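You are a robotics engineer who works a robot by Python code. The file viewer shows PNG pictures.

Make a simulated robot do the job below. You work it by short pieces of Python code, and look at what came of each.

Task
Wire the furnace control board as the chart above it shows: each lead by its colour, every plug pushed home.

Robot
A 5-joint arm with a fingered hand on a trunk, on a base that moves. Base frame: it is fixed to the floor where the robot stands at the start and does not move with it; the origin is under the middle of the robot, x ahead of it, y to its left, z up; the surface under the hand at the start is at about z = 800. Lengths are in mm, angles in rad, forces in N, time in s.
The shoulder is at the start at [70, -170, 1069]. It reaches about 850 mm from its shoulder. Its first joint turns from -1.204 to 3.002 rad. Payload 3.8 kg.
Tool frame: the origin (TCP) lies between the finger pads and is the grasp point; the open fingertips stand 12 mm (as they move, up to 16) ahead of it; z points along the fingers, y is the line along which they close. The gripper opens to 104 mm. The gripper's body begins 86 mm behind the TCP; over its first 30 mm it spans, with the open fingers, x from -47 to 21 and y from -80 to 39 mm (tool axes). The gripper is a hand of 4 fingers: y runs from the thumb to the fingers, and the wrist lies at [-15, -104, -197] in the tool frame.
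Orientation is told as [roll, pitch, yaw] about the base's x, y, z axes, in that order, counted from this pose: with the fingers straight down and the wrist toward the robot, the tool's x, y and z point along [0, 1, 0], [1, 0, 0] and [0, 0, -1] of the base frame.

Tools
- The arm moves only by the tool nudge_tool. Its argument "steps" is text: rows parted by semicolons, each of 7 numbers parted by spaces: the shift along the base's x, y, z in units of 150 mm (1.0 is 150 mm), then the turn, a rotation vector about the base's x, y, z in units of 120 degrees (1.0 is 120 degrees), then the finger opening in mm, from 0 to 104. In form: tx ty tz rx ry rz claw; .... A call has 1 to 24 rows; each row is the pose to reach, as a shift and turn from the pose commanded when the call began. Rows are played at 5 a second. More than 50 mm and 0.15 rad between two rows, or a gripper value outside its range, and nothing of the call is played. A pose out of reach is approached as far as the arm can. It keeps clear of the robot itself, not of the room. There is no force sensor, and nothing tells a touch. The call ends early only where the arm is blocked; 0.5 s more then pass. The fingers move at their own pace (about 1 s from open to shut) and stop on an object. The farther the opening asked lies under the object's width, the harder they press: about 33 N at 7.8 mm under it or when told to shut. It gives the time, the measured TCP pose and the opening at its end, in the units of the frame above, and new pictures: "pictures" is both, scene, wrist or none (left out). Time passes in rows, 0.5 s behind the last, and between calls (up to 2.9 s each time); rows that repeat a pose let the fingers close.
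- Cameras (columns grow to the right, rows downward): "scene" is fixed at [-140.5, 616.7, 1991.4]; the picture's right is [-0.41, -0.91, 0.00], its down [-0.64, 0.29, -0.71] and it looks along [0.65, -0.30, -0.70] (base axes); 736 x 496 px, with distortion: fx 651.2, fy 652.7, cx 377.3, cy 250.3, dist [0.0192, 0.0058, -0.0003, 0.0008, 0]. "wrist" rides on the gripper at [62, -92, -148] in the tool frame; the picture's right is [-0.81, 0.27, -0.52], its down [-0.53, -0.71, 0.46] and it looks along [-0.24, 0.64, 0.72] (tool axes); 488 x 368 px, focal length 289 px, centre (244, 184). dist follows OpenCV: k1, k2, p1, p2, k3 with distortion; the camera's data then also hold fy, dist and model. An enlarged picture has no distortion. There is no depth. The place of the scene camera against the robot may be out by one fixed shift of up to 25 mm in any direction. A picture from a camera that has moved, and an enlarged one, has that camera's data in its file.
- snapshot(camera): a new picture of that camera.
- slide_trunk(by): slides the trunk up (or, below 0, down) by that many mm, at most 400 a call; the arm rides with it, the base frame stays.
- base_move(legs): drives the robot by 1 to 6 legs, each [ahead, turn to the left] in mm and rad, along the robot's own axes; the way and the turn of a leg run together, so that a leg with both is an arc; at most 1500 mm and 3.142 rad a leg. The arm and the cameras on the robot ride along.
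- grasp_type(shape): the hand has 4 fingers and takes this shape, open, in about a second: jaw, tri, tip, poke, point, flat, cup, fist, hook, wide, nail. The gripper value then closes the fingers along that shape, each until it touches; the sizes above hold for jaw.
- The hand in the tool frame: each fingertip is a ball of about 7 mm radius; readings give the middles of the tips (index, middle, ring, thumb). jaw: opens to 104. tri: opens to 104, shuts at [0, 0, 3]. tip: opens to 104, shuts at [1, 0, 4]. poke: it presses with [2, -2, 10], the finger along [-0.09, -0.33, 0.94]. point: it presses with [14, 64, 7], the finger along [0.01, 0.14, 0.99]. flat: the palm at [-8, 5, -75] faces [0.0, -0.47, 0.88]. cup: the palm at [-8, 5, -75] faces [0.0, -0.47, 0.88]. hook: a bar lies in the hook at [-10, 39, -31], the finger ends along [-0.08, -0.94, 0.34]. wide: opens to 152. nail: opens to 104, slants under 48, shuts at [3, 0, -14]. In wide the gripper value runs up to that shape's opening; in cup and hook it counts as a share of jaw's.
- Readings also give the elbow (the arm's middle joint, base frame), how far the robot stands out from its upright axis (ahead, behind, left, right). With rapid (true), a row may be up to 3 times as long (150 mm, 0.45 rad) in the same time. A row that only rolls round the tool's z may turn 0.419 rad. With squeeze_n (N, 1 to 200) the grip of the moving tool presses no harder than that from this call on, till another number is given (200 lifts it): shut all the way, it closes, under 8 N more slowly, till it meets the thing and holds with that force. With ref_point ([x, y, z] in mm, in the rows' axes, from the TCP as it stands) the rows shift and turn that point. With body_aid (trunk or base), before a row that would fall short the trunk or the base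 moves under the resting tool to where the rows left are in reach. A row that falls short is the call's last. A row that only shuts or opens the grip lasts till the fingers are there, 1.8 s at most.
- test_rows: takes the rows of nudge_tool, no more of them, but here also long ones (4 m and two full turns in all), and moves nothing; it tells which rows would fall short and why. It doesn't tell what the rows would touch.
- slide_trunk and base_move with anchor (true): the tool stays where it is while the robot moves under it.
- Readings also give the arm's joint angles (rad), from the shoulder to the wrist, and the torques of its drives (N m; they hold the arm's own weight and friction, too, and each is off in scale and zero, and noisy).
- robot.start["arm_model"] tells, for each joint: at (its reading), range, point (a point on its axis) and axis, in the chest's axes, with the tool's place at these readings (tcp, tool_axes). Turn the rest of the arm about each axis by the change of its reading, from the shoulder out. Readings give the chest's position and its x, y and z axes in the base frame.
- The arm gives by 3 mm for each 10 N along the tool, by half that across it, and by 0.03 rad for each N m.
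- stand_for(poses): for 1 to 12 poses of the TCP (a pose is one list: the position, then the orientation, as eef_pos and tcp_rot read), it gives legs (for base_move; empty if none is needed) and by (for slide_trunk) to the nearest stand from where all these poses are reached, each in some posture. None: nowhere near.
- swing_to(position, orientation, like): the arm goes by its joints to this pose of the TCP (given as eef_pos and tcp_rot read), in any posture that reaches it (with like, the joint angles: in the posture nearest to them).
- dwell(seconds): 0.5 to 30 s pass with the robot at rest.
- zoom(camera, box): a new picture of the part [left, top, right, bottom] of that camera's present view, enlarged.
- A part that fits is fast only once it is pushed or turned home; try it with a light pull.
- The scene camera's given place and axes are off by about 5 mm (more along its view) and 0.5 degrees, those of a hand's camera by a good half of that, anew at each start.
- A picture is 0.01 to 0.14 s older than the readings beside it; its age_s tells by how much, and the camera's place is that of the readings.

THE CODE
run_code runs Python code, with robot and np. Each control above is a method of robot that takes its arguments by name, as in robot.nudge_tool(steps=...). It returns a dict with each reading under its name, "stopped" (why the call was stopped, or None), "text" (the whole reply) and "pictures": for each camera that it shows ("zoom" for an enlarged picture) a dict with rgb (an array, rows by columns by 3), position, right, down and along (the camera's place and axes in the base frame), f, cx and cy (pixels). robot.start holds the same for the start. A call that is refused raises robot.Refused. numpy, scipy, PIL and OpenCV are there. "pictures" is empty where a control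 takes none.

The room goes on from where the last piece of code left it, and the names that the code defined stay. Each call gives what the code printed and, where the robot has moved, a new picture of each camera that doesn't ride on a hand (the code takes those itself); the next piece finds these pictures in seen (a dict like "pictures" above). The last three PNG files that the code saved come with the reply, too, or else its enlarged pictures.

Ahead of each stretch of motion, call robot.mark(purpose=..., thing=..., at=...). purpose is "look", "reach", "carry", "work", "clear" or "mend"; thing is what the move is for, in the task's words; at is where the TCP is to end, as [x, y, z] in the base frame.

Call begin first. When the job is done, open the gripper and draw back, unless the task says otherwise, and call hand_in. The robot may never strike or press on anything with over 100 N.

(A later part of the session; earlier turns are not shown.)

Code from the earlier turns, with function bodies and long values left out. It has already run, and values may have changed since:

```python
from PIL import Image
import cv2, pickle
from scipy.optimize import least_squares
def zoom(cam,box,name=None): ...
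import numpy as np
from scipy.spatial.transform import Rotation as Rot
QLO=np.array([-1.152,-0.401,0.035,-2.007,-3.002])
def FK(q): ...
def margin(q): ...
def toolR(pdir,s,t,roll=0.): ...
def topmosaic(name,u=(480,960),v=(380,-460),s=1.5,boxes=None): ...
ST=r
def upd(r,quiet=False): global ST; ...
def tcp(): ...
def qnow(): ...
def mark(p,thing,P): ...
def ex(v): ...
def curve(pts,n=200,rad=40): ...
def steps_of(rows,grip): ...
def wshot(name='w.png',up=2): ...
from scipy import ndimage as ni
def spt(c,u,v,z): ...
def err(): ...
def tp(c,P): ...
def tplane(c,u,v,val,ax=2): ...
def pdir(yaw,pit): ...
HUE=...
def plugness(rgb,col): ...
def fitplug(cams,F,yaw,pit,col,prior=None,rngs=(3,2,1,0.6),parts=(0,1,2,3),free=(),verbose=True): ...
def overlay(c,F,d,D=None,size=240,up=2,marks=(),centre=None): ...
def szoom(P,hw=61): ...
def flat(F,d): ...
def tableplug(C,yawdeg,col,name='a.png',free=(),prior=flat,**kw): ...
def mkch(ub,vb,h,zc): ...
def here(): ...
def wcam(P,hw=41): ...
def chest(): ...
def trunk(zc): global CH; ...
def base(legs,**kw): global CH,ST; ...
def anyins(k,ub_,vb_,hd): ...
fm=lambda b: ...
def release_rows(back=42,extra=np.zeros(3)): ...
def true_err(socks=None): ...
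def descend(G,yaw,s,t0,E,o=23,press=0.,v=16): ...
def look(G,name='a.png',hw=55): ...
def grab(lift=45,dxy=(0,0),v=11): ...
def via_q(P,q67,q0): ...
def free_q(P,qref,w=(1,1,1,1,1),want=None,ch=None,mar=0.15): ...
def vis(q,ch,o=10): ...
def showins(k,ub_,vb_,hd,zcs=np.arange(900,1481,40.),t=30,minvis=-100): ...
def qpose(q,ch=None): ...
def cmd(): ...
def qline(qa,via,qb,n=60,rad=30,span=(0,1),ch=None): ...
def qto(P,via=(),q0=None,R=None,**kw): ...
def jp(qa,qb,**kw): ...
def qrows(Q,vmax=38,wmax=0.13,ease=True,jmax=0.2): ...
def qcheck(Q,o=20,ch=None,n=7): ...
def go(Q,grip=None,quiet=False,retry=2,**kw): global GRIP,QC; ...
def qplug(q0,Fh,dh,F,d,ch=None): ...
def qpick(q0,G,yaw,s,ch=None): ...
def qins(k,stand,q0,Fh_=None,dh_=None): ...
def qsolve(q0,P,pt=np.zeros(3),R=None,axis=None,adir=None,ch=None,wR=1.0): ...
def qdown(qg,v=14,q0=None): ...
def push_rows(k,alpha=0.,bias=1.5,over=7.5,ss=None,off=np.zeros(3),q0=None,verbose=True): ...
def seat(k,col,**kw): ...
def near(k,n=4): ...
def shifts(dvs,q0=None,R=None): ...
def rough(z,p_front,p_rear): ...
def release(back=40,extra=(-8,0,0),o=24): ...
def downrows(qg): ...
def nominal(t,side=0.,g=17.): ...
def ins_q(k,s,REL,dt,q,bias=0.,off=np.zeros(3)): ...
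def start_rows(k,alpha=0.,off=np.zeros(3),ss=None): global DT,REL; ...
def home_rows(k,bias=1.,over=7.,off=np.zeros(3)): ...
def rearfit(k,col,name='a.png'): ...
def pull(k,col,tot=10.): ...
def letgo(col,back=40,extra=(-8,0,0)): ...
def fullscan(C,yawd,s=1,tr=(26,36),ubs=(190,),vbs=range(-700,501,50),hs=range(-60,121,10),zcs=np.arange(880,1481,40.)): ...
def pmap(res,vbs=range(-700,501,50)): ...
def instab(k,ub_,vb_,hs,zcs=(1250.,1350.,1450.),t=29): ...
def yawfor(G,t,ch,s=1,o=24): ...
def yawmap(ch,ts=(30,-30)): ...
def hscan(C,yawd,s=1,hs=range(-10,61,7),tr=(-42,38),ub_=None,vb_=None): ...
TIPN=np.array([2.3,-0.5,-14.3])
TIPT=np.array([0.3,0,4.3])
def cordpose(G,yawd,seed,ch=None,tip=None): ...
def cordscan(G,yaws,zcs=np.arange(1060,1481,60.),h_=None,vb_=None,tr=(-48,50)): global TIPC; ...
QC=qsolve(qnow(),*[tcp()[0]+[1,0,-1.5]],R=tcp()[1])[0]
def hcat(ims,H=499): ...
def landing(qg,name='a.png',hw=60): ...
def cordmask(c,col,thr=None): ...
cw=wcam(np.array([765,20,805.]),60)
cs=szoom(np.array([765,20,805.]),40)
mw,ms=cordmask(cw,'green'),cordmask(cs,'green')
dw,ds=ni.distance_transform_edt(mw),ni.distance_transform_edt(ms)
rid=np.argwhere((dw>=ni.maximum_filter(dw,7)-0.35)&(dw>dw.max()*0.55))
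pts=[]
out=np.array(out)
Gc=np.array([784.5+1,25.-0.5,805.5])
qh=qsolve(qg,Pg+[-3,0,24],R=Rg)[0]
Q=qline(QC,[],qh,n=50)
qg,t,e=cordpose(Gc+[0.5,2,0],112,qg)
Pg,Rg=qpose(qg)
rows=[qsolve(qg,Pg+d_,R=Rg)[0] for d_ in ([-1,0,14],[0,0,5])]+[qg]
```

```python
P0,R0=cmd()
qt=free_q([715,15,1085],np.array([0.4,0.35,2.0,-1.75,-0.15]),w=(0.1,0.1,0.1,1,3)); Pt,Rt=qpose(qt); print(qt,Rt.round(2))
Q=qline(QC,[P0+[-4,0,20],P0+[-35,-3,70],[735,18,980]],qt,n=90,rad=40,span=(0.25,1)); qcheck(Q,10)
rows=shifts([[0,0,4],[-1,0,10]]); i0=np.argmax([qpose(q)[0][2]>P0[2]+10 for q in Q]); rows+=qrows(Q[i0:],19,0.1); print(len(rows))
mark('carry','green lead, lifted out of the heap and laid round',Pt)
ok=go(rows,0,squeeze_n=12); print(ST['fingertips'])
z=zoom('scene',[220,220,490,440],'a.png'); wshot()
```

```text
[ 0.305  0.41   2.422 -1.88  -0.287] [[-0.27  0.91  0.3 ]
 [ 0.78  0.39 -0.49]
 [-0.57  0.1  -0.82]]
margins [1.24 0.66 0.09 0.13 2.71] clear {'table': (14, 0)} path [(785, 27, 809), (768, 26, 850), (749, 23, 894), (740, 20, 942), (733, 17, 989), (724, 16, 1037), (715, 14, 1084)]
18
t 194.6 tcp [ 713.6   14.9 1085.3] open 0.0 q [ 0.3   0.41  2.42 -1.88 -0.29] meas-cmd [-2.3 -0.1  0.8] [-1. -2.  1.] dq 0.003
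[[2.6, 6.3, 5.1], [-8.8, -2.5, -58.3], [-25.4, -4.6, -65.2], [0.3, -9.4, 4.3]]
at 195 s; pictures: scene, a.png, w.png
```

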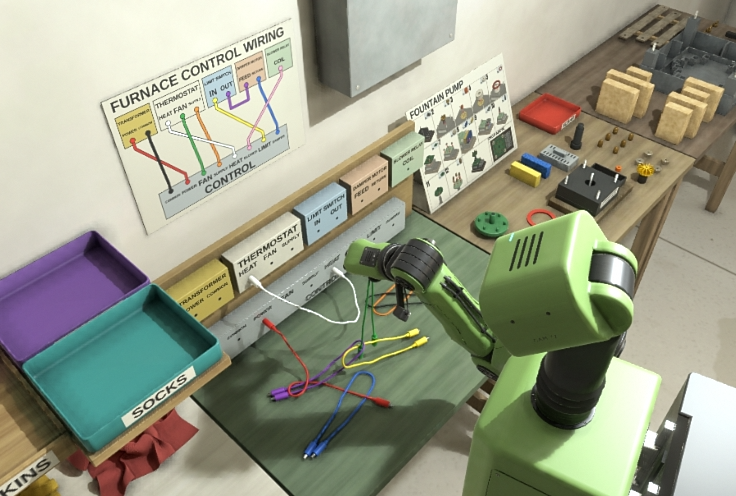

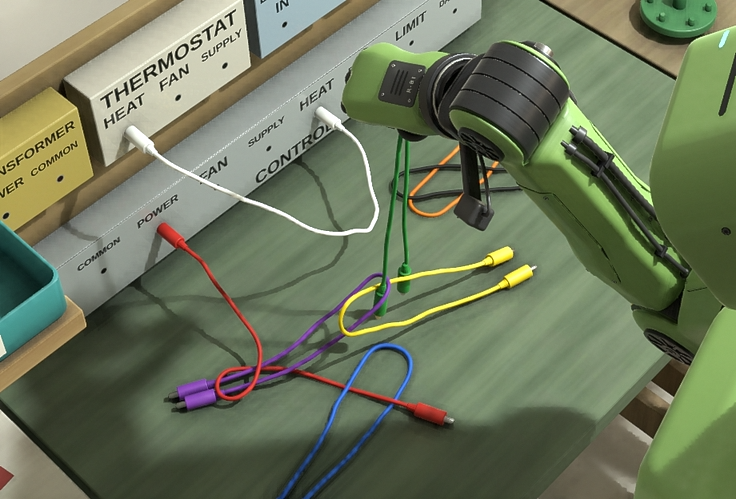

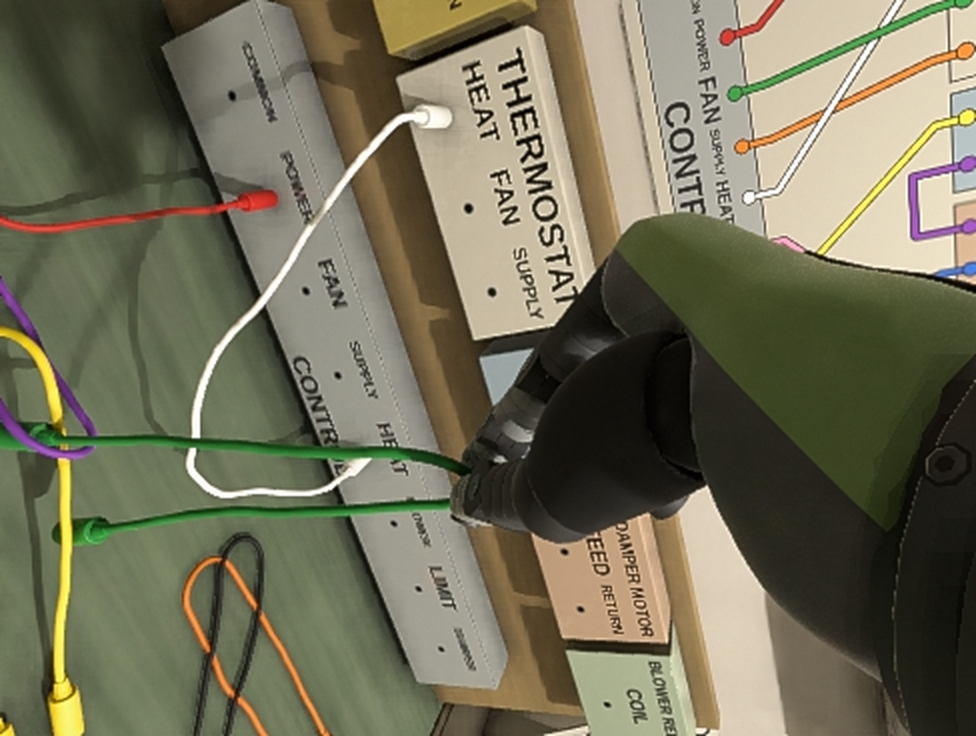

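```python
trunk(1360)
z=zoom('scene',[310,280,420,354],'a.png'); wshot()
```

```text
t 198.4 stopped: None | tcp [ 714.27    14.912 1146.   ] open 0.0 | q [ 0.305  0.412  2.424 -1.883 -0.286] | chest [ 182.69   197.526 1360.   ] h 14.04
at 199 s; pictures: scene, a.png, w.png
```

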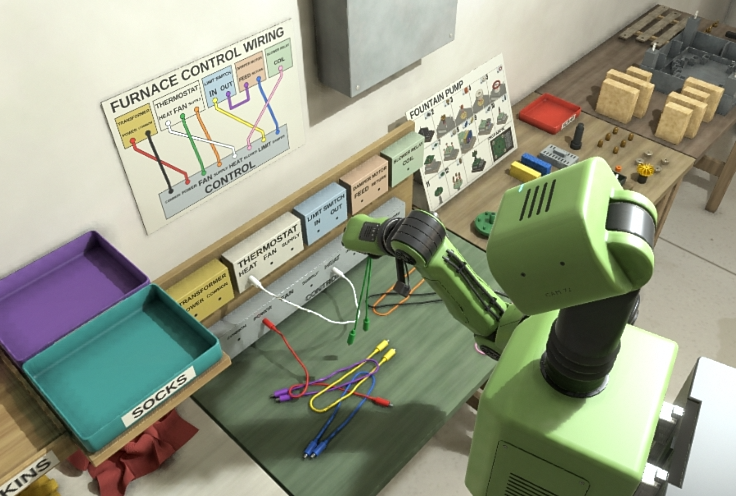

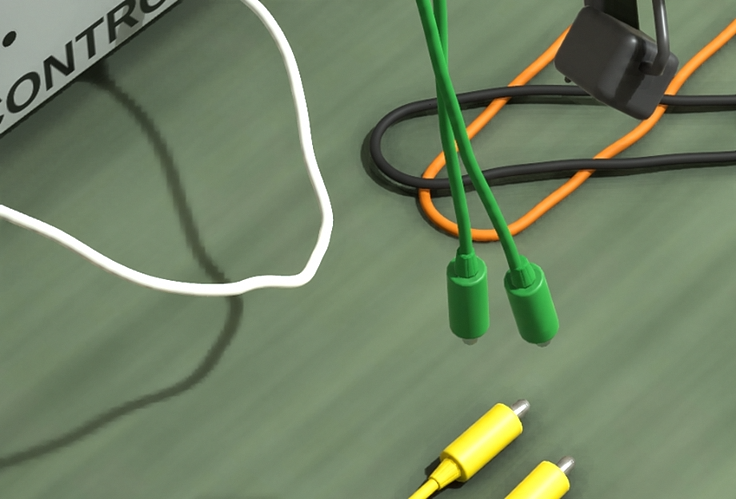

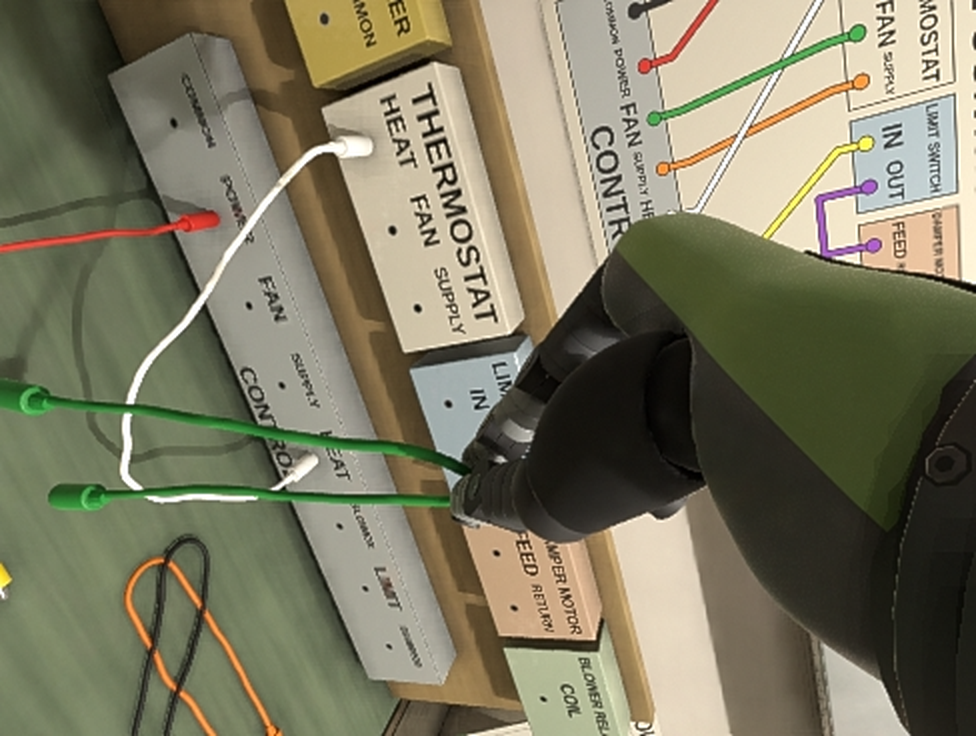

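```python
topmosaic('top.png'); z=zoom('scene',[250,300,440,470],'a.png')
```

```text
at 206 s; pictures: top.png, a.png
```

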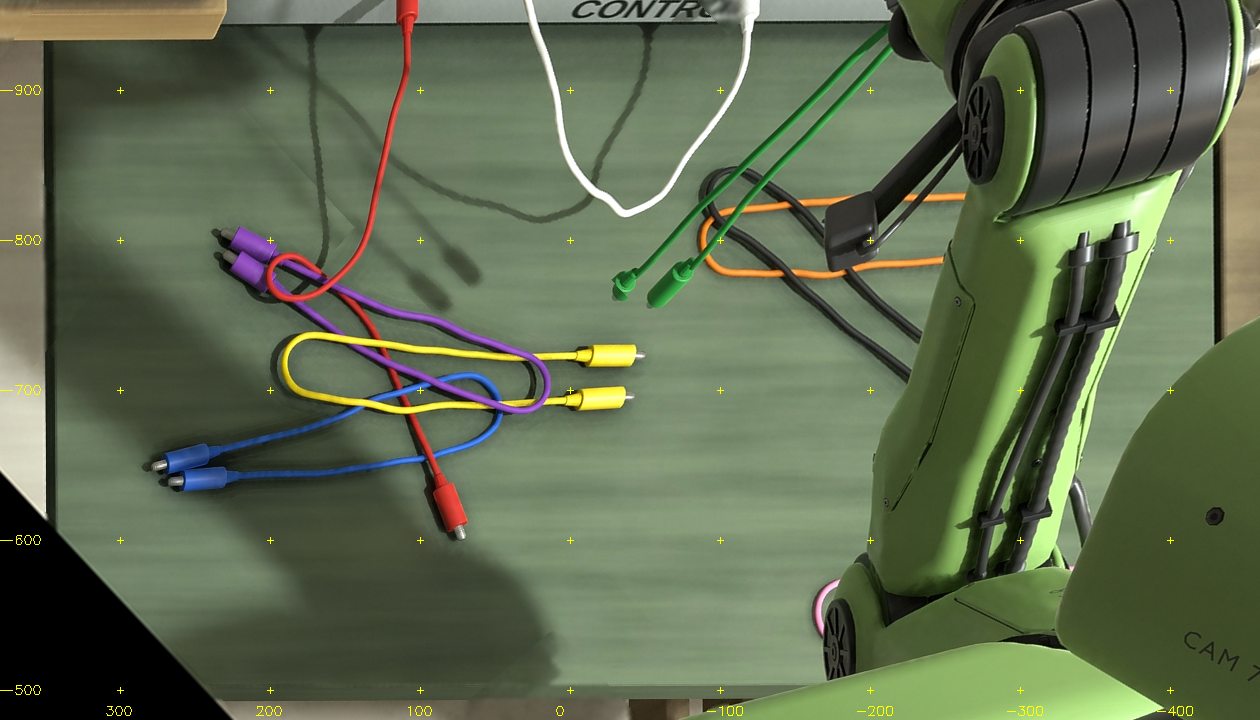

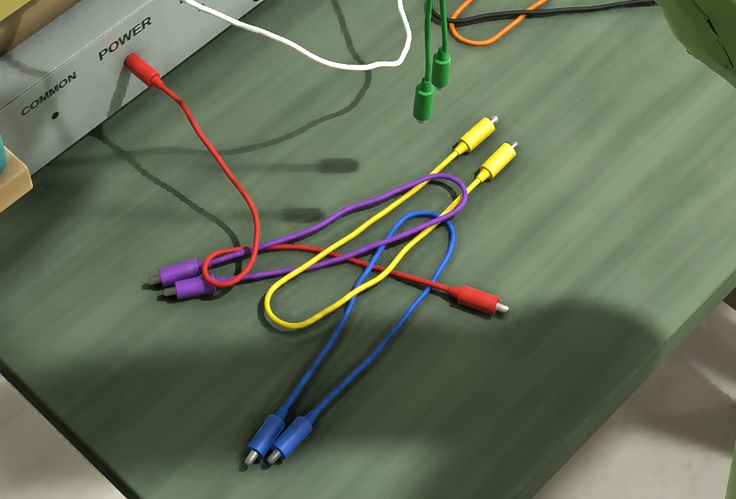

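```python
def smooth(Q,vmax=26,wmax=0.1,ramp=4.5,jmax=0.18):
    P,R,_,_=FK(Q); dP=np.linalg.norm(np.diff(P,axis=0),axis=1); dR=np.linalg.norm(Rot.from_matrix(R[1:]@np.swapaxes(R[:-1],1,2)).as_rotvec(),axis=1)
    c=np.r_[0,np.cumsum(np.maximum.reduce([dP/vmax,dR/wmax,np.abs(np.diff(Q,axis=0)).max(1)/jmax])+1e-9)]; L=c[-1]
    n=int(np.ceil(L+ramp)); x=np.arange(n)+0.5; w=np.minimum(1,np.minimum(x,n-x)/ramp); t=np.cumsum(w)/w.sum()*L
    return [np.array([np.interp(a,c,Q[:,i]) for i in range(5)]) for a in t]
def track(q0,pts,R=None,pt=np.zeros(3),ch=None,n=60,rad=25,q67=None):
    """joints along a polyline of the tool point pt, orientation as near R as may be"""
    q=q0; R=qpose(q0,ch)[1] if R is None else R; out=[]
    for P in curve(pts,n,rad): q,e=qsolve(q,P,pt=pt,R=R,ch=ch); out.append(q)
    return np.array(out)
def laypts(T,yawd,L,zend=835,drag=1.0):
    d=pdir(np.radians(yawd),0); z0=800.5+L; dz=np.array([-25,0,10,25,50,100,150,200,250,300,350,400.]); x=np.array([-8,0,33,62,95,147,190,228,270,312,354,396.])*drag
    zz=np.r_[dz[dz<z0-zend],z0-zend]; xx=np.interp(zz,dz,x); return [np.r_[T[:2],z0]-d*a-[0,0,b] for a,b in zip(xx,zz)]
pts=laypts(np.array([748,298.]),80,229); print(np.round(pts))
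Rl=toolR(np.radians(78),1,np.radians(22)); Rl=ex(pdir(np.radians(78),0)*0.0)@Rl
qa=qsolve(np.array([0.5,0.1,2.0,-1.7,1.0]),pts[0],pt=TIPT,R=Rl)[0]; print(qa,qpose(qa)[1].round(2))
Q2=track(qa,pts,R=Rl,pt=TIPT,rad=15); qcheck(Q2,10)
Q1=jp(QC,qa,guide=[[725,200,1110]],wg=3,o=10,cl=25); qcheck(Q1,10)
print(len(smooth(Q1)),len(qrows(Q2,16)))
```

```text
[[ 749.  306. 1054.]
 [ 748.  298. 1030.]
 [ 742.  266. 1020.]
 [ 737.  237. 1004.]
 [ 732.  204.  980.]
 [ 722.  153.  930.]
 [ 715.  111.  880.]
 [ 709.   78.  835.]]
[ 0.371 -0.219  1.927 -1.565  0.516] [[ 0.09  1.   -0.01]
 [ 0.86 -0.08  0.51]
 [ 0.5  -0.06 -0.86]]
margins [1.02 0.18 0.5  0.44 2.24] clear {'table': (44, 1), 'shelf': (39, 12)} path [(749, 303, 1058), (743, 271, 1025), (735, 223, 999), (727, 182, 964), (720, 144, 924), (714, 109, 882), (708, 76, 839)]
margins [1.46 0.18 0.09 0.08 2.49] clear {'shelf': (39, 12)} path [(715, 14, 1144), (718, 63, 1135), (720, 114, 1125), (724, 163, 1115), (730, 212, 1100), (738, 257, 1080), (749, 303, 1058)]
17 22
at 206 s; pictures: none, as the robot has not moved
```

```python
mark('carry','green lead, laid round so its plugs can be gripped',qpose(Q2[-1])[0])
rows=smooth(Q1,28)+smooth(Q2,21,ramp=3)
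ok=go(rows,0)
z=zoom('scene',[240,330,400,470],'a.png')
```

```text
!! out of reach, approached as far as the arm can: row 15 (row 15: the arm would meet the robot's body; short by 13.0 mm and 0.052 rad)
at 210 s; pictures: scene, a.png
```

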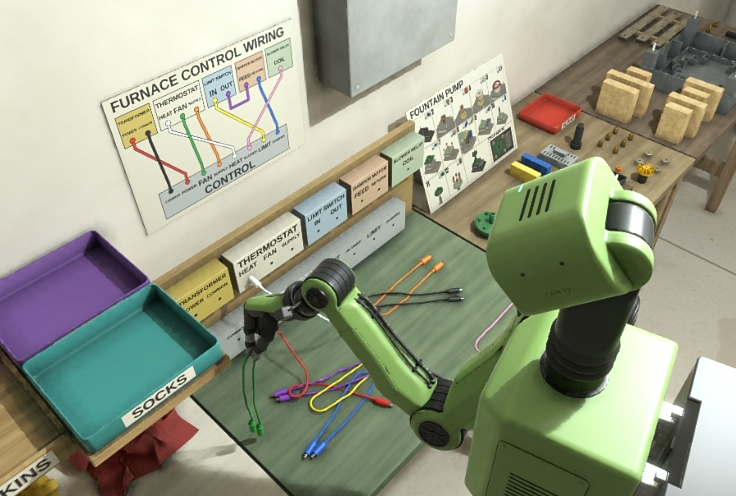

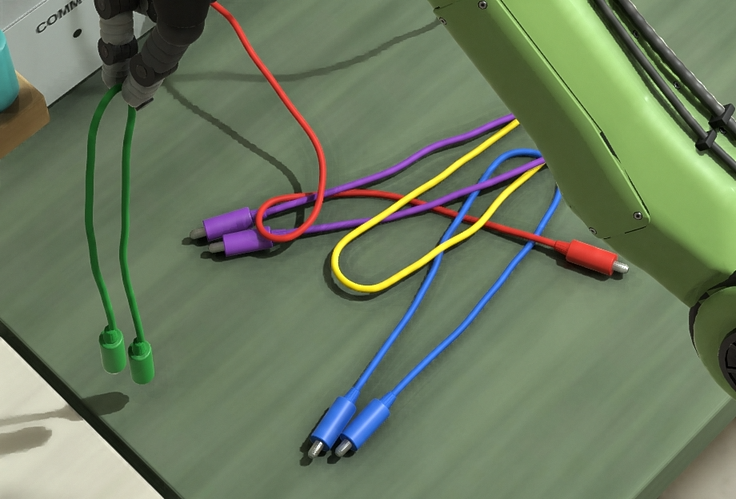

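```python
print(QC,qnow(),cmd()[0],tcp()[0]); print(ST['text'][:600])
ub,vb,h,zc=here()
for v_ in (280,250,220):
    q,t=qpick(np.array([0.2,-0.1,1.6,-1,1.]),np.array([740,v_,806.]),np.radians(82),1); 
    Q=qline(QC,[],q,n=20); r=robot.test_rows(steps=steps_of([qpose(x) for x in qrows(Q,45,0.14,ease=False)],0)); print(v_,q.round(2),round(t),r['text'][:200].replace('\n',' '))
```

```text
[ 0.381 -0.187  1.991 -1.636  0.442] [ 0.38  -0.185  1.99  -1.635  0.443] [ 745.32   281.956 1071.   ] [ 745.32   281.956 1071.   ]
clock: 210.0
eef_pos: [580.7, 545.7, 1071.0]
tcp_rot: [0.455, 0.015, 0.356]
opening: 0.0
shape: tip
fingertips: [[2.6, 6.3, 5.1], [-8.8, -2.5, -58.3], [-25.4, -4.6, -65.2], [0.3, -9.4, 4.3]]
joint angles: [0.38, -0.185, 0.0, 1.99, 0.0, -1.635, 0.443]
joint torques: [11.79, -2.84, -1.37, 4.99, -0.11, 0.62, -0.04]
elbow: [334.9, 297.3, 1062.0]
out of reach, approached as far as the arm can: row 15 (row 15: the arm would meet the robot's body; short by 13.0 mm and 0.052 rad)
joints allow a turn about the tool's z of: [0.0, 0.0]
trunk travel left (down, up): [-813.0, 127.0]
robot x, y, heading: [9
280 [ 0.16 -0.14  1.26 -0.65  0.51] 27 would fall short: row 1, 2, 3, 4, 5, 6, 7 (row 1: the arm would meet the robot's body; short by 38.0 mm and 0.017 rad; another posture of the arm reaches the last pose; with body_aid the robot looks f
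250 [ 0.14 -0.09  1.31 -0.7   0.5 ] 24 would fall short: row 1, 2, 3, 4, 5, 6, 7 (row 1: the arm would meet the robot's body; short by 37.0 mm and 0.017 rad; another posture of the arm reaches the last pose; with body_aid the robot looks f
220 [ 0.12 -0.05  1.36 -0.75  0.5 ] 21 would fall short: row 1, 2, 3, 4, 5, 6, 7 (row 1: the arm would meet the robot's body; short by 35.0 mm and 0.017 rad; another posture of the arm reaches the last pose; with body_aid the robot looks f
at 213 s; pictures: scene
```

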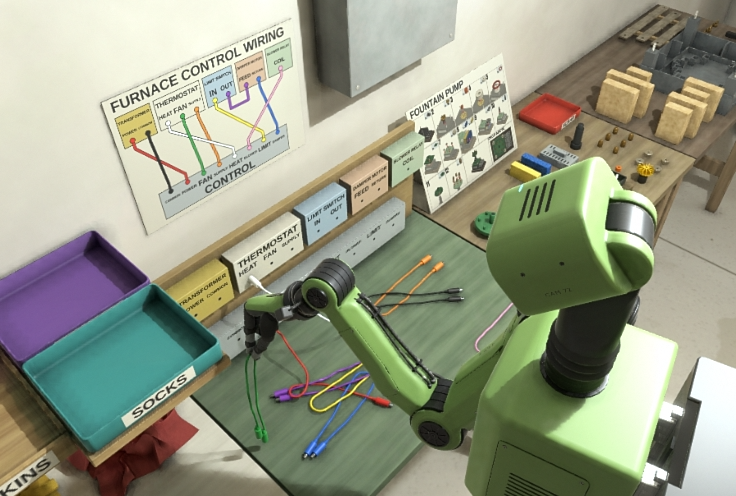

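```python
import re
def test(Q):
    t=robot.test_rows(steps=steps_of([qpose(q) for q in Q],0))['text']
    m=re.search(r'would fall short: row ([\d, ]+)',t); return ([int(x) for x in m.group(1).replace(',',' ').split()] if m else []),t.split('\n')[0][:230]
for q4 in (1.3,1.9):
  for q1 in (-0.2,0.,0.15,0.3,0.45,0.6,0.8):
    a=np.array([0.45,0.25,q4,-1.3,0.5]); b=a.copy(); b[0]=q1; q2s=np.arange(0.2,-0.4,-0.033)
    Q=[np.array([0.42,-0.1,1.99,-1.6,0.45]),a,b]+[np.array([q1,x,q4,-1.3,0.5]) for x in q2s]
    bad,t=test(Q); print(q4,q1,'first bad q2',Q[bad[0]-1][1].round(2) if bad else None,bad[:2],t[t.find('('):][:60])
```

```text
1.3 -0.2 first bad q2 0.25 [2, 3] (row 2: the arm can't take that pose from this posture; shor
1.3 0.0 first bad q2 0.25 [2, 16] (row 2: the arm can't take that pose from this posture; shor
1.3 0.15 first bad q2 0.25 [2, 16] (row 2: the arm can't take that pose from this posture; shor
1.3 0.3 first bad q2 0.25 [2, 16] (row 2: the arm can't take that pose from this posture; shor
1.3 0.45 first bad q2 0.25 [2, 17] (row 2: the arm can't take that pose from this posture; shor
1.3 0.6 first bad q2 0.25 [2, 18] (row 2: the arm can't take that pose from this posture; shor
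1.3 0.8 first bad q2 0.25 [2, 20] (row 2: the arm can't take that pose from this posture; shor
1.9 -0.2 first bad q2 -0.2 [16, 17] (row 16: the arm would meet the robot's body; short by 10.0 
1.9 0.0 first bad q2 -0.2 [16, 17] (row 16: the arm would meet the robot's body; short by 9.0 m
1.9 0.15 first bad q2 -0.2 [16, 17] (row 16: the arm would meet the robot's body; short by 10.0 
1.9 0.3 first bad q2 -0.2 [16, 17] (row 16: the arm would meet the robot's body; short by 13.0 
1.9 0.45 first bad q2 -0.23 [17, 18] (row 17: the arm would meet the robot's body; short by 10.0 
1.9 0.6 first bad q2 -0.26 [18, 19] (row 18: the arm would meet the robot's body; short by 4.0 m
1.9 0.8 first bad q2 -0.33 [20, 21] (row 20: the arm would meet the robot's body; short by 10.0
at 217 s; pictures: scene
```

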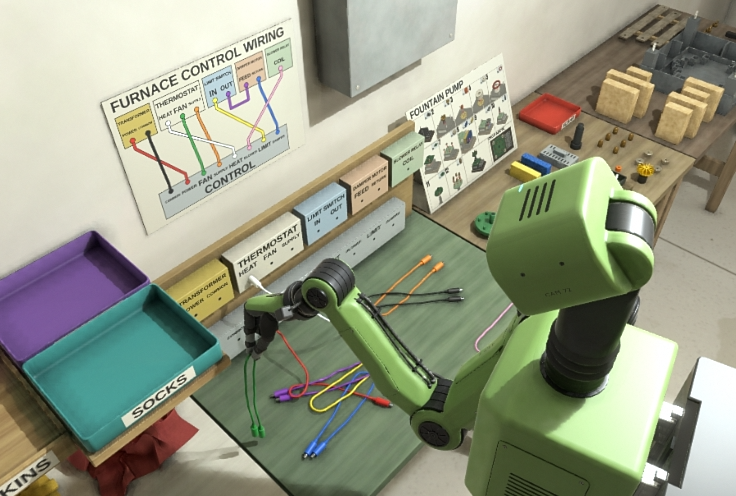

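```python
QLO[1]=-0.175
pts=laypts(np.array([742,286.]),81,229)[1:]
qa=free_q(pts[0]+[0,0,4],np.array([0.33,-0.16,1.9,-1.5,0.68]),w=(0.1,0.1,0.1,1,3),mar=0.012); Ra=qpose(qa)[1]; print(qa,Ra[:,0].round(2))
Q2=np.vstack([QC+(qa-QC)*np.linspace(0,1,12)[:-1,None],track(qa,[qpose(qa)[0]+Ra@TIPT]+pts[1:],R=Ra,pt=TIPT,rad=15)]); qcheck(Q2,10)
rows=smooth(Q2,20,ramp=3); print(len(rows),test(rows))
z=zoom('scene',[225,390,317,452],'a.png')
```

```text
[ 0.463 -0.164  1.796 -1.789  0.691] [0.31 0.86 0.4 ]
margins [ 1.16 -0.01  0.52  0.21  2.21] clear {'table': (44, 0), 'shelf': (30, 12)} path [(745, 281, 1070), (742, 285, 1033), (733, 229, 1011), (726, 180, 974), (719, 140, 934), (713, 101, 888), (707, 63, 839)]
22 ([], 'every row is in reach')
at 221 s; pictures: scene, a.png
```

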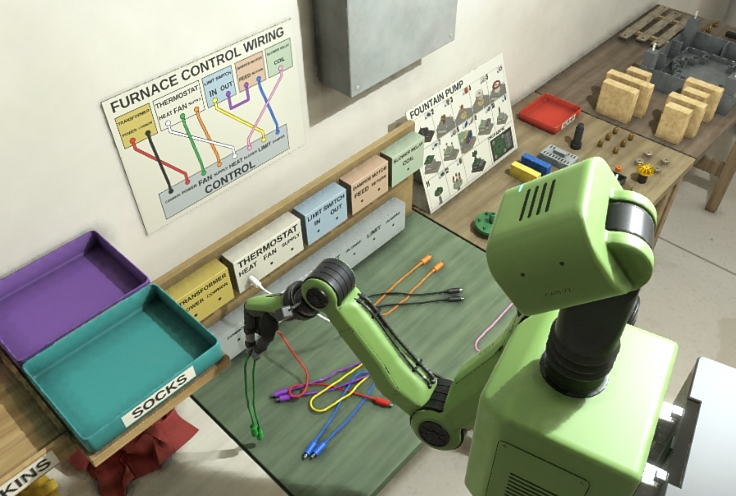

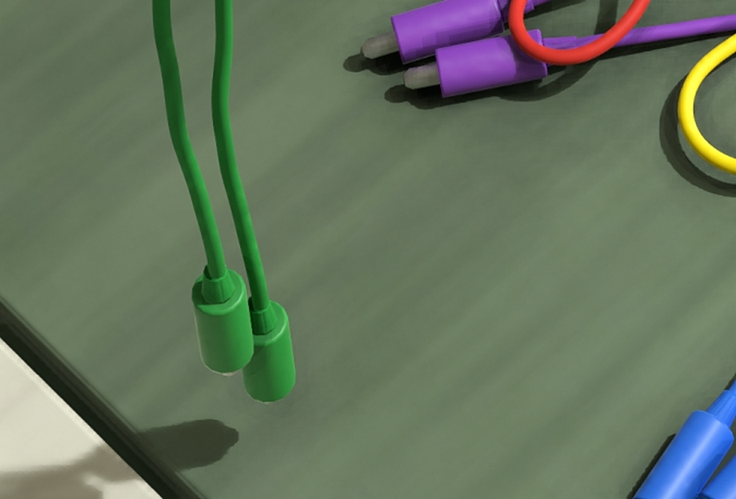

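```python
def byshadow(z,p,s):
    S=spt(z,*s,800.5); f=lambda H:(spt(z,*p,800.5+H)+H*np.array([0.35,0.5,0])-S)[:2]
    H=least_squares(lambda x:f(x[0]),[30.]).x[0]; return spt(z,*p,800.5+H).round(0),f(H).round(1)
print(byshadow(z,(230,372),(238,437)),byshadow(z,(272,398),(238,437)))
```

```text
(array([752., 320., 818.]), array([12.3,  3.2])) (array([739., 317., 817.]), array([-0.9, -0.2]))
at 221 s; pictures: none, as the robot has not moved
```

```python
P0,R0=cmd(); T0=P0+R0@TIPT
pts=[T0]+laypts(np.array([744,272.]),82,250,zend=838,drag=0.86)[1:]; print(np.round(pts))
Q2=track(QC,pts,R=R0,pt=TIPT,rad=15); qcheck(Q2,10)
rows=smooth(Q2,20,ramp=3); bad,t=test(rows); print(len(rows),t)
if not bad:
    ok=go(rows,0); z=zoom('scene',[240,330,400,470],'a.png')
```

```text
[[ 745.  284. 1067.]
 [ 744.  272. 1050.]
 [ 740.  244. 1040.]
 [ 737.  219. 1026.]
 [ 733.  191. 1000.]
 [ 726.  147.  950.]
 [ 721.  110.  900.]
 [ 717.   78.  850.]
 [ 715.   69.  838.]]
margins [ 1.01 -0.01  0.45  0.37  2.29] clear {'table': (46, 1), 'shelf': (55, 4)} path [(745, 281, 1070), (740, 243, 1044), (733, 199, 1013), (728, 162, 973), (723, 128, 931), (718, 97, 887), (714, 67, 842)]
20 every row is in reach
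t 228.5 tcp [714.1  67.  842.2] open 0.0 q [-0.14  0.26  1.74 -0.8   0.72] meas-cmd [-0.5 -0.7  0.2] [ 3. -2. -2.] dq 0.007
at 229 s; pictures: scene, a.png
```

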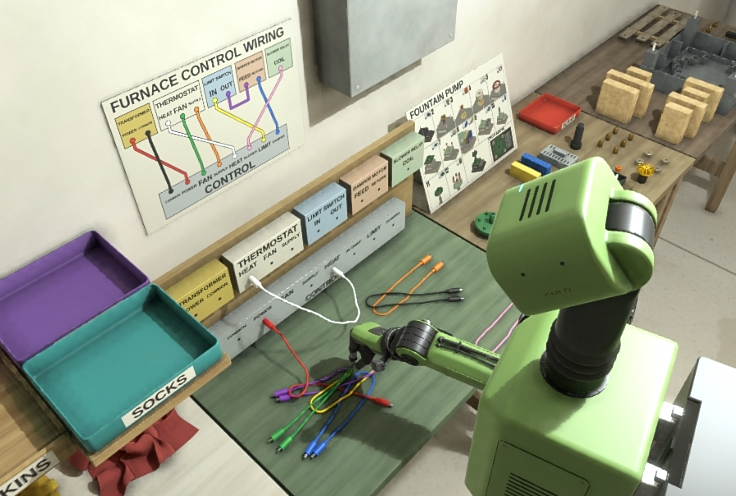

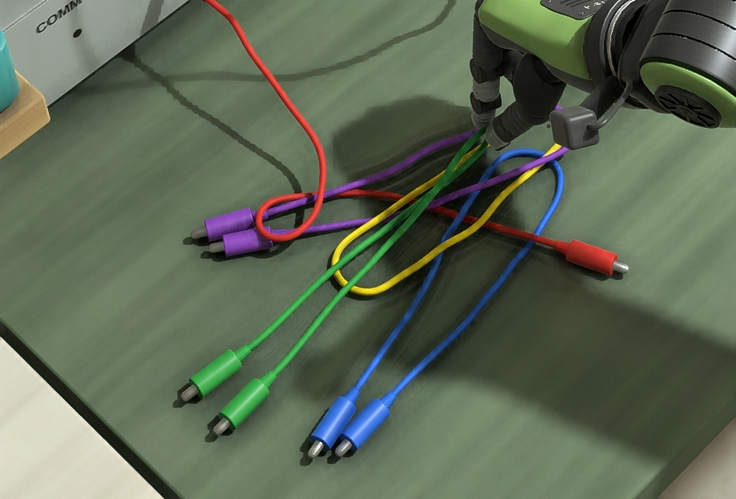

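```python
mark('clear','green lead',cmd()[0])
r=robot.grasp_type(shape='nail'); upd(r); GRIP=104.
z=zoom('scene',[255,380,365,454],'b.png')
```

```text
t 229.4 stopped: None | tcp [713.883  67.027 842.1  ] open 91.4 | q [-0.136  0.262  1.742 -0.803  0.717] | chest [ 182.69   197.526 1360.05 ] h 14.04
at 230 s; pictures: scene, b.png
```

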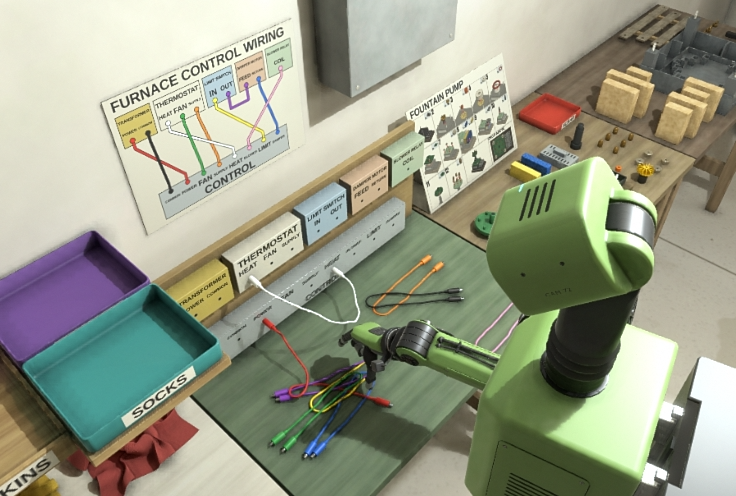

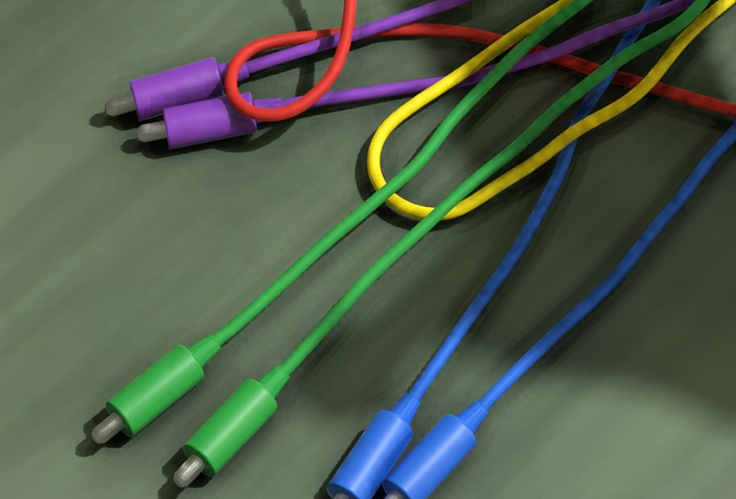

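```python
def fitp(z,pf,pr,col,name=None):
    C,yw=rough(z,pf,pr); return tableplug(C,yw,col,name=name)
FA_,dA,i1=fitp(z,(120,420),(193,358),'green'); FB,dB,i2=fitp(z,(200,462),(262,392),'green')
Fb1,db1,i3=fitp(z,(345,490),(396,420),'blue')
Image.fromarray(np.hstack([i1,i2,i3])).save('a.png')
yaw=np.arctan2(dA[1],dA[0]); G=np.r_[(FA_-17*dA)[:2],806.]
for dy in (0,-4,-8):
    q,t=qpick(np.array([0.16,-0.14,1.26,-0.65,0.51]),G,yaw+np.radians(dy),1); print(dy,q.round(2),round(t,1))
    q,t=qpick(q,G+dA*38,yaw+np.radians(dy),1); print('   front',q.round(2),round(t,1))
hscan(G,np.degrees(yaw),hs=(14,20,26,32),tr=(20,38))
```

```text
F [719.03  299.783 807.629] yaw,pitch [88.  0.] [] sd [0.13 0.08 0.17] [0.4 0.6] n [53] rms 0.45
F [691.174 292.189 807.638] yaw,pitch [95.7  0.1] [] sd [0.12 0.08 0.17] [0.4 0.6] n [54] rms 0.35
F [650.469 270.562 807.64 ] yaw,pitch [104.5   0.1] [] sd [0.12 0.08 0.17] [0.3 0.6] n [53] rms 0.64
0 [ 0.12 -0.16  1.33 -0.72  0.37] 22.5
   front [ 0.15 -0.21  1.25 -0.66  0.39] 26.1
-4 [ 0.1  -0.16  1.33 -0.68  0.46] 26.0
   front [ 0.14 -0.21  1.25 -0.61  0.47] 29.7
-8 [ 0.08 -0.16  1.33 -0.62  0.54] 29.8
   front [ 0.12 -0.21  1.25 -0.54  0.55] 33.6
  h20: z1140/t24a/m0.1/q2=-0.1 z1180/t24a/m0.1/q2=-0.1 z1260/t23a/m0.1/q2=-0.1 z1300/t22a/m0.1/q2=-0.1 z1380/t22a/m0.1/q2=-0.1 z1460/t21a/m0.1/q2=-0.1
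  h26: z1140/t20a/m0.2/q2=0.0 z1180/t20a/m0.2/q2=0.0 z1260/t21a/m0.2/q2=0.0 z1300/t21a/m0.2/q2=0.0 z1380/t21a/m0.2/q2=0.0 z1460/t22a/m0.2/q2=0.0
  h32: z1340/t21a/m0.3/q2=0.1 z1380/t21a/m0.3/q2=0.1 z1420/t22a/m0.3/q2=0.1 z1460/t22a/m0.3/q2=0.1
at 235 s; pictures: a.png
```

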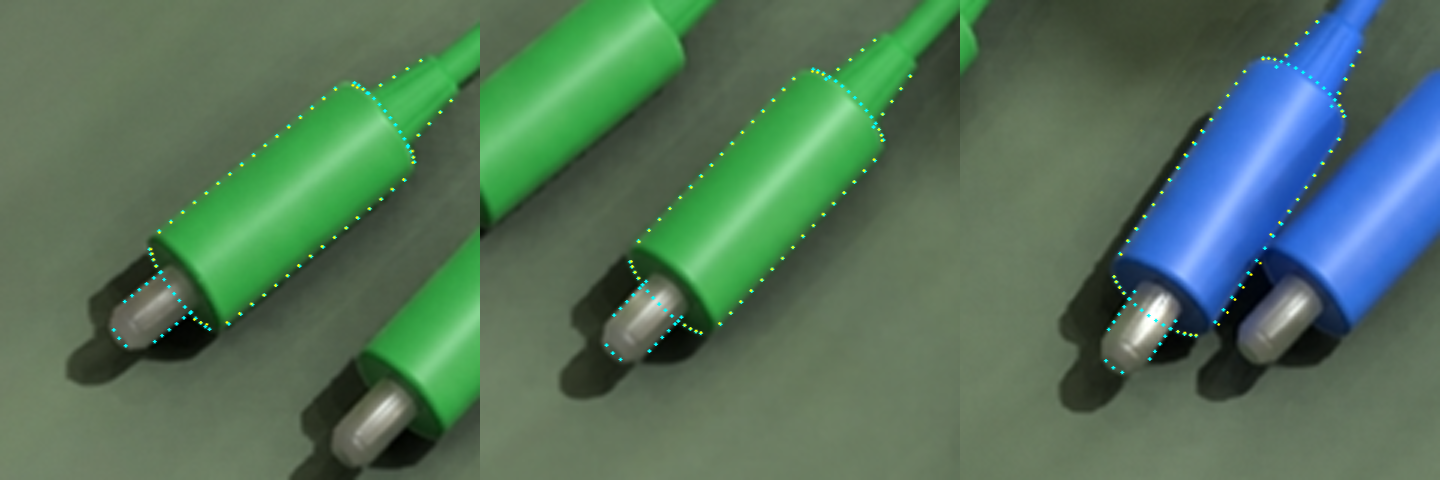

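```python
ub,vb,h,zc=here(); dh_=np.radians(10.5); ch2=mkch(ub,vb,h+dh_,zc)
yw=yaw-np.radians(4); Gf=G+dA*38
qf,t=qpick(np.array([0.2,0,1.3,-0.7,0.4]),Gf,yw,1,ch=ch2); print(qf,t)
Pf,Rf=qpose(qf,ch2); qh=qsolve(qf,Pf+[0,-6,62],R=Rf,ch=ch2)[0]
P0=cmd()[0]; Q=qline(QC,[P0+[-3,10,35]],qh,n=60); qcheck(Q,24); qcheck([qh,qf],24,ch=ch2)
rows=qrows(Q,30,0.12); bad,t_=test(rows); print(len(rows),t_)
if not bad:
    mark('reach','green plug',Pf)
    ok=go(rows,np.maximum(24,np.linspace(90,-10,len(rows))))
    r=base([[0,dh_]]); print(here())
    landing(qpick(qf,G,yw,1)[0])
```

```text
[ 0.059 -0.048  1.379 -0.635  0.692] 29.666126542961184
margins [1.01 0.13 0.66 1.08 2.27] clear {'table': (45, 1)} path [(714, 67, 842), (712, 76, 866), (715, 104, 872), (720, 133, 868), (724, 161, 863), (729, 190, 859), (734, 219, 854)]
margins [1.18 0.13 0.88 1.15 2.31] clear {'table': (-1, 0)} path [(720, 319, 854), (720, 319, 854), (720, 319, 854), (720, 319, 854), (720, 319, 854), (720, 319, 854), (720, 325, 792)]
8 every row is in reach
t 238.9 tcp [730.4 221.  856. ] open 24.3 q [ 0.03 -0.05  1.64 -0.87  0.69] meas-cmd [-3.7  1.4  1.5] [2. 7. 1.] dq 0.013
t 240.2 stopped: None | tcp [716.178 319.786 856.4  ] open 24.7 | q [ 0.026 -0.045  1.644 -0.873  0.693] | chest [ 181.422  197.077 1360.1  ] h 24.51
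(np.float64(181.42159082995838), np.float64(197.07687936621878), 0.42773447814430815, np.float64(1360.1))
[[735.7 282.4 806.5]
 [695.2 285.  806.5]]
at 240 s; pictures: scene, a.png
```

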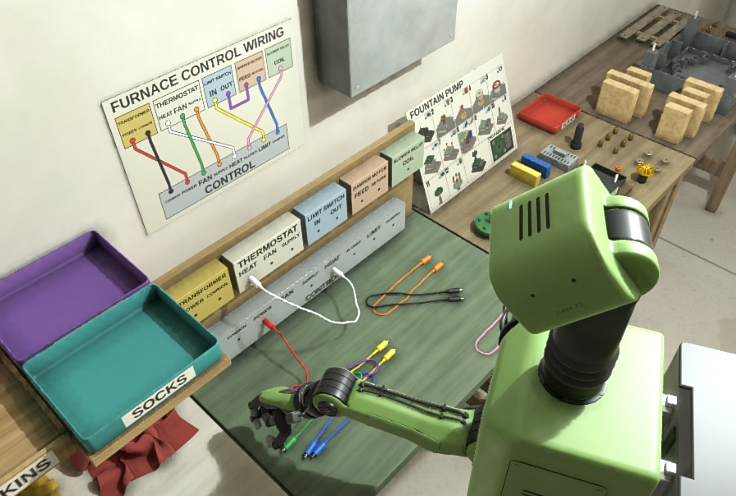

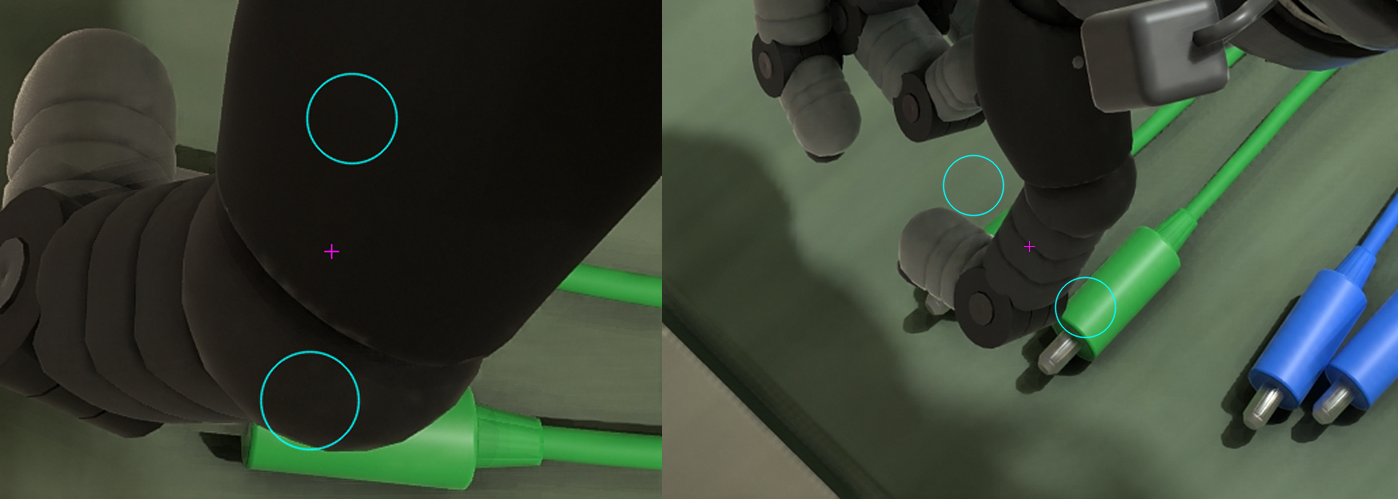

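```python
def plug_err(F,d,col,parts=(0,1,2,3),name='a.png',hw=50):
    """true TCP - commanded TCP (u,v), from a lying plug of known pose seen by the wrist camera"""
    c=wcam(F-14*d,hw); F2,d2,_=fitplug([c],F,np.arctan2(d[1],d[0]),0,col,flat,rngs=(6,4,2,1,0.7),parts=parts)
    Image.fromarray(overlay(c,F2,d2,None,340,2,centre=F2-14*d2)).save(name)
    e=(F-14*d)-(F2-14*d2); E=tcp()[0]+e*[1,1,0]-cmd()[0]; print('reading error',e.round(1),'true-cmd',E.round(1)); return E
E=plug_err(Fb1,db1,'blue',parts=(0,2,3))
```

```text
F [650.469 270.562 807.624] yaw,pitch [104.5   0. ] [] sd [1000.   1000.      0.17] [57295.8     0.6] n [0] rms 0.0
reading error [-0.  0.  0.] true-cmd [-3.4  0.8  1.9]
at 240 s; pictures: a.png
```

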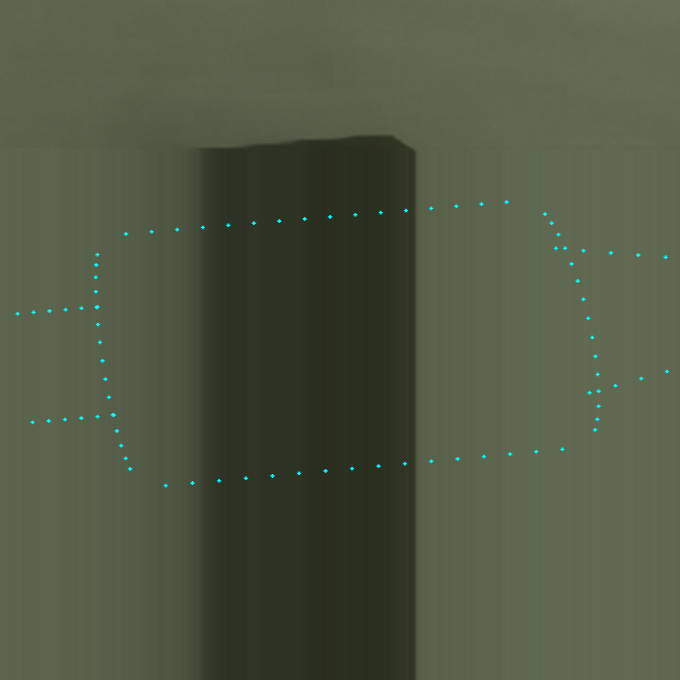

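```python
E=plug_err(FB,dB,'green',parts=(0,2,3))
```

```text
F [691.774 293.134 807.632] yaw,pitch [95.5  0. ] [] sd [0.07 0.06 0.17] [0.2 0.6] n [30] rms 0.19
reading error [-0.6 -0.9 -0. ] true-cmd [-4.  -0.1  1.9]
at 240 s; pictures: a.png
```

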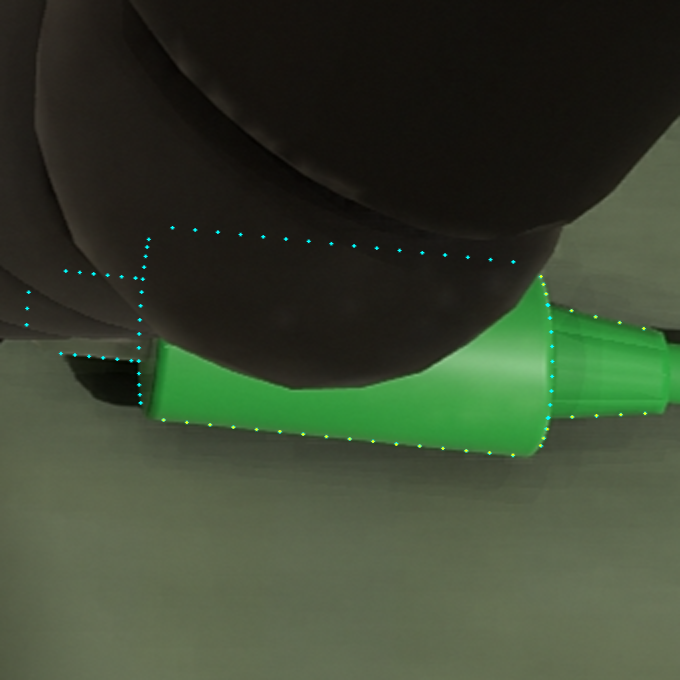

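```python
def slide_rows(G,d,yw,E,ahead=30.,seed=None):
    Gt=G-E*[1,1,0]; q=QC if seed is None else seed; out=[]
    for a,dz in [(ahead,30),(ahead,16),(ahead,7),(ahead-3,2.5),(ahead*0.66,2),(ahead*0.42,2),(ahead*0.18,2),(0,0.5),(0,0)]:
        q,t=qpick(q,Gt+d*a+[0,0,dz],yw,1); out.append(q)
    print('t',round(t,1),'margin',margin(np.array(out)).min().round(2)); return out
rows=slide_rows(G,dA,yw,E); rows=[(QC+rows[0])/2]+rows
ok=go(rows,24); look(G,hw=70)
```

```text
t 25.4 margin 0.14
t 243.0 tcp [722.1 288.  793.5] open 24.8 q [ 0.04  0.01  1.44 -0.71  0.69] meas-cmd [-1.3  1.1  1.4] [ 5.  4. -2.] dq 0.007
at 243 s; pictures: scene, a.png
```

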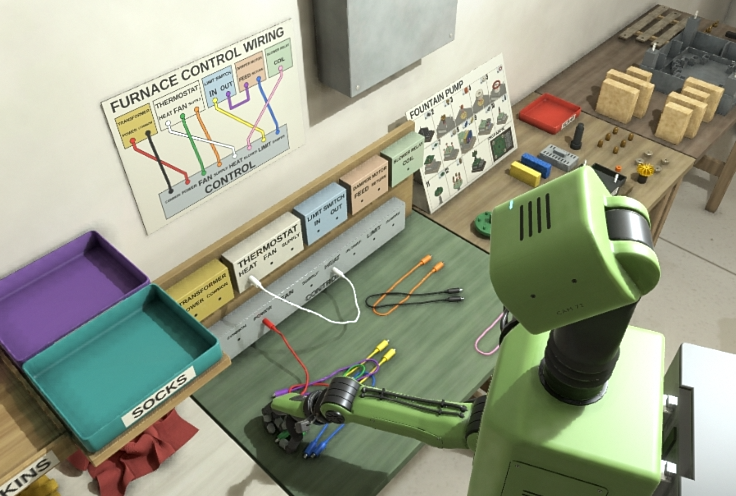

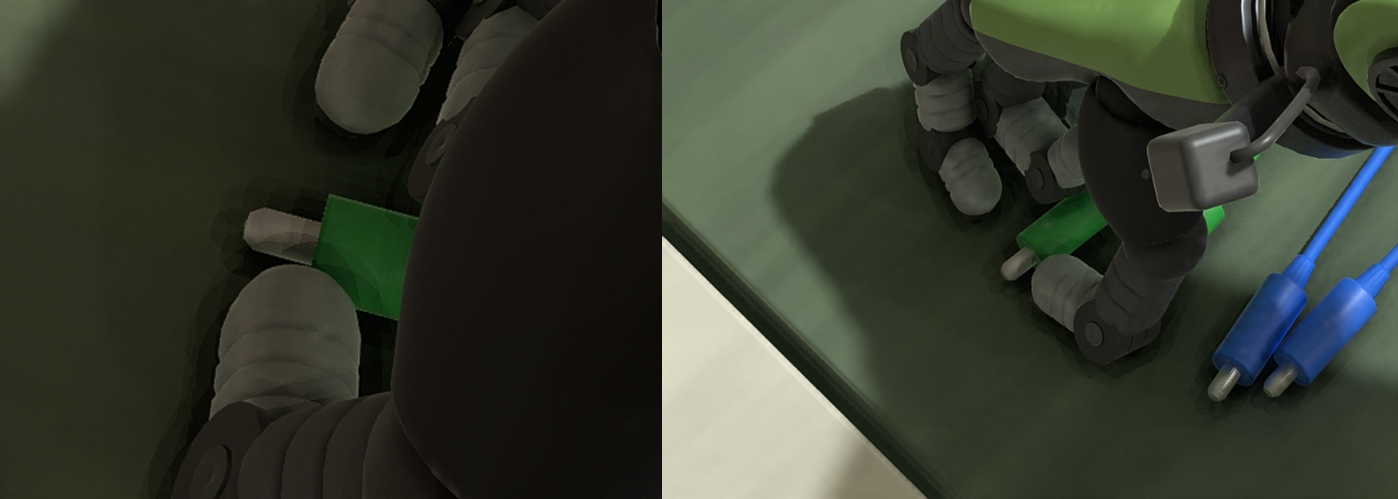

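```python
P0,R0=cmd(); G0=P0+R0@TIPN; print(G0)
def tipsto(pts,yaws,q=None):
    q=QC if q is None else q; out=[]
    for P,y in zip(pts,yaws): q,t=qpick(q,np.array(P,float),np.radians(y),1); out.append(q)
    print('t',round(t,1)); return out
y0=np.degrees(yw)
rows=tipsto([G0+[-3,0,0]]*3+[G0+[x,y,1] for x,y in ((3,3),(13,9),(24,14),(34,18),(40,20))],[y0]*3+list(np.linspace(y0,79,6)[1:]))
mark('mend','green plug, drawn clear of its twin',qpose(rows[-1])[0])
ok=go(rows+[rows[-1]]*2,[0]*len(rows)+[24]*2,squeeze_n=4); look(G0+[40,10,0],hw=70)
```

```text
[722.405 282.928 806.   ]
t 31.6
t 246.3 tcp [761.3 309.  795.3] open 24.5 q [ 0.14  0.01  1.27 -0.6   0.81] meas-cmd [-2.7  0.7  1.7] [ 3.  6. -3.] dq 0.009
at 247 s; pictures: scene, a.png
```

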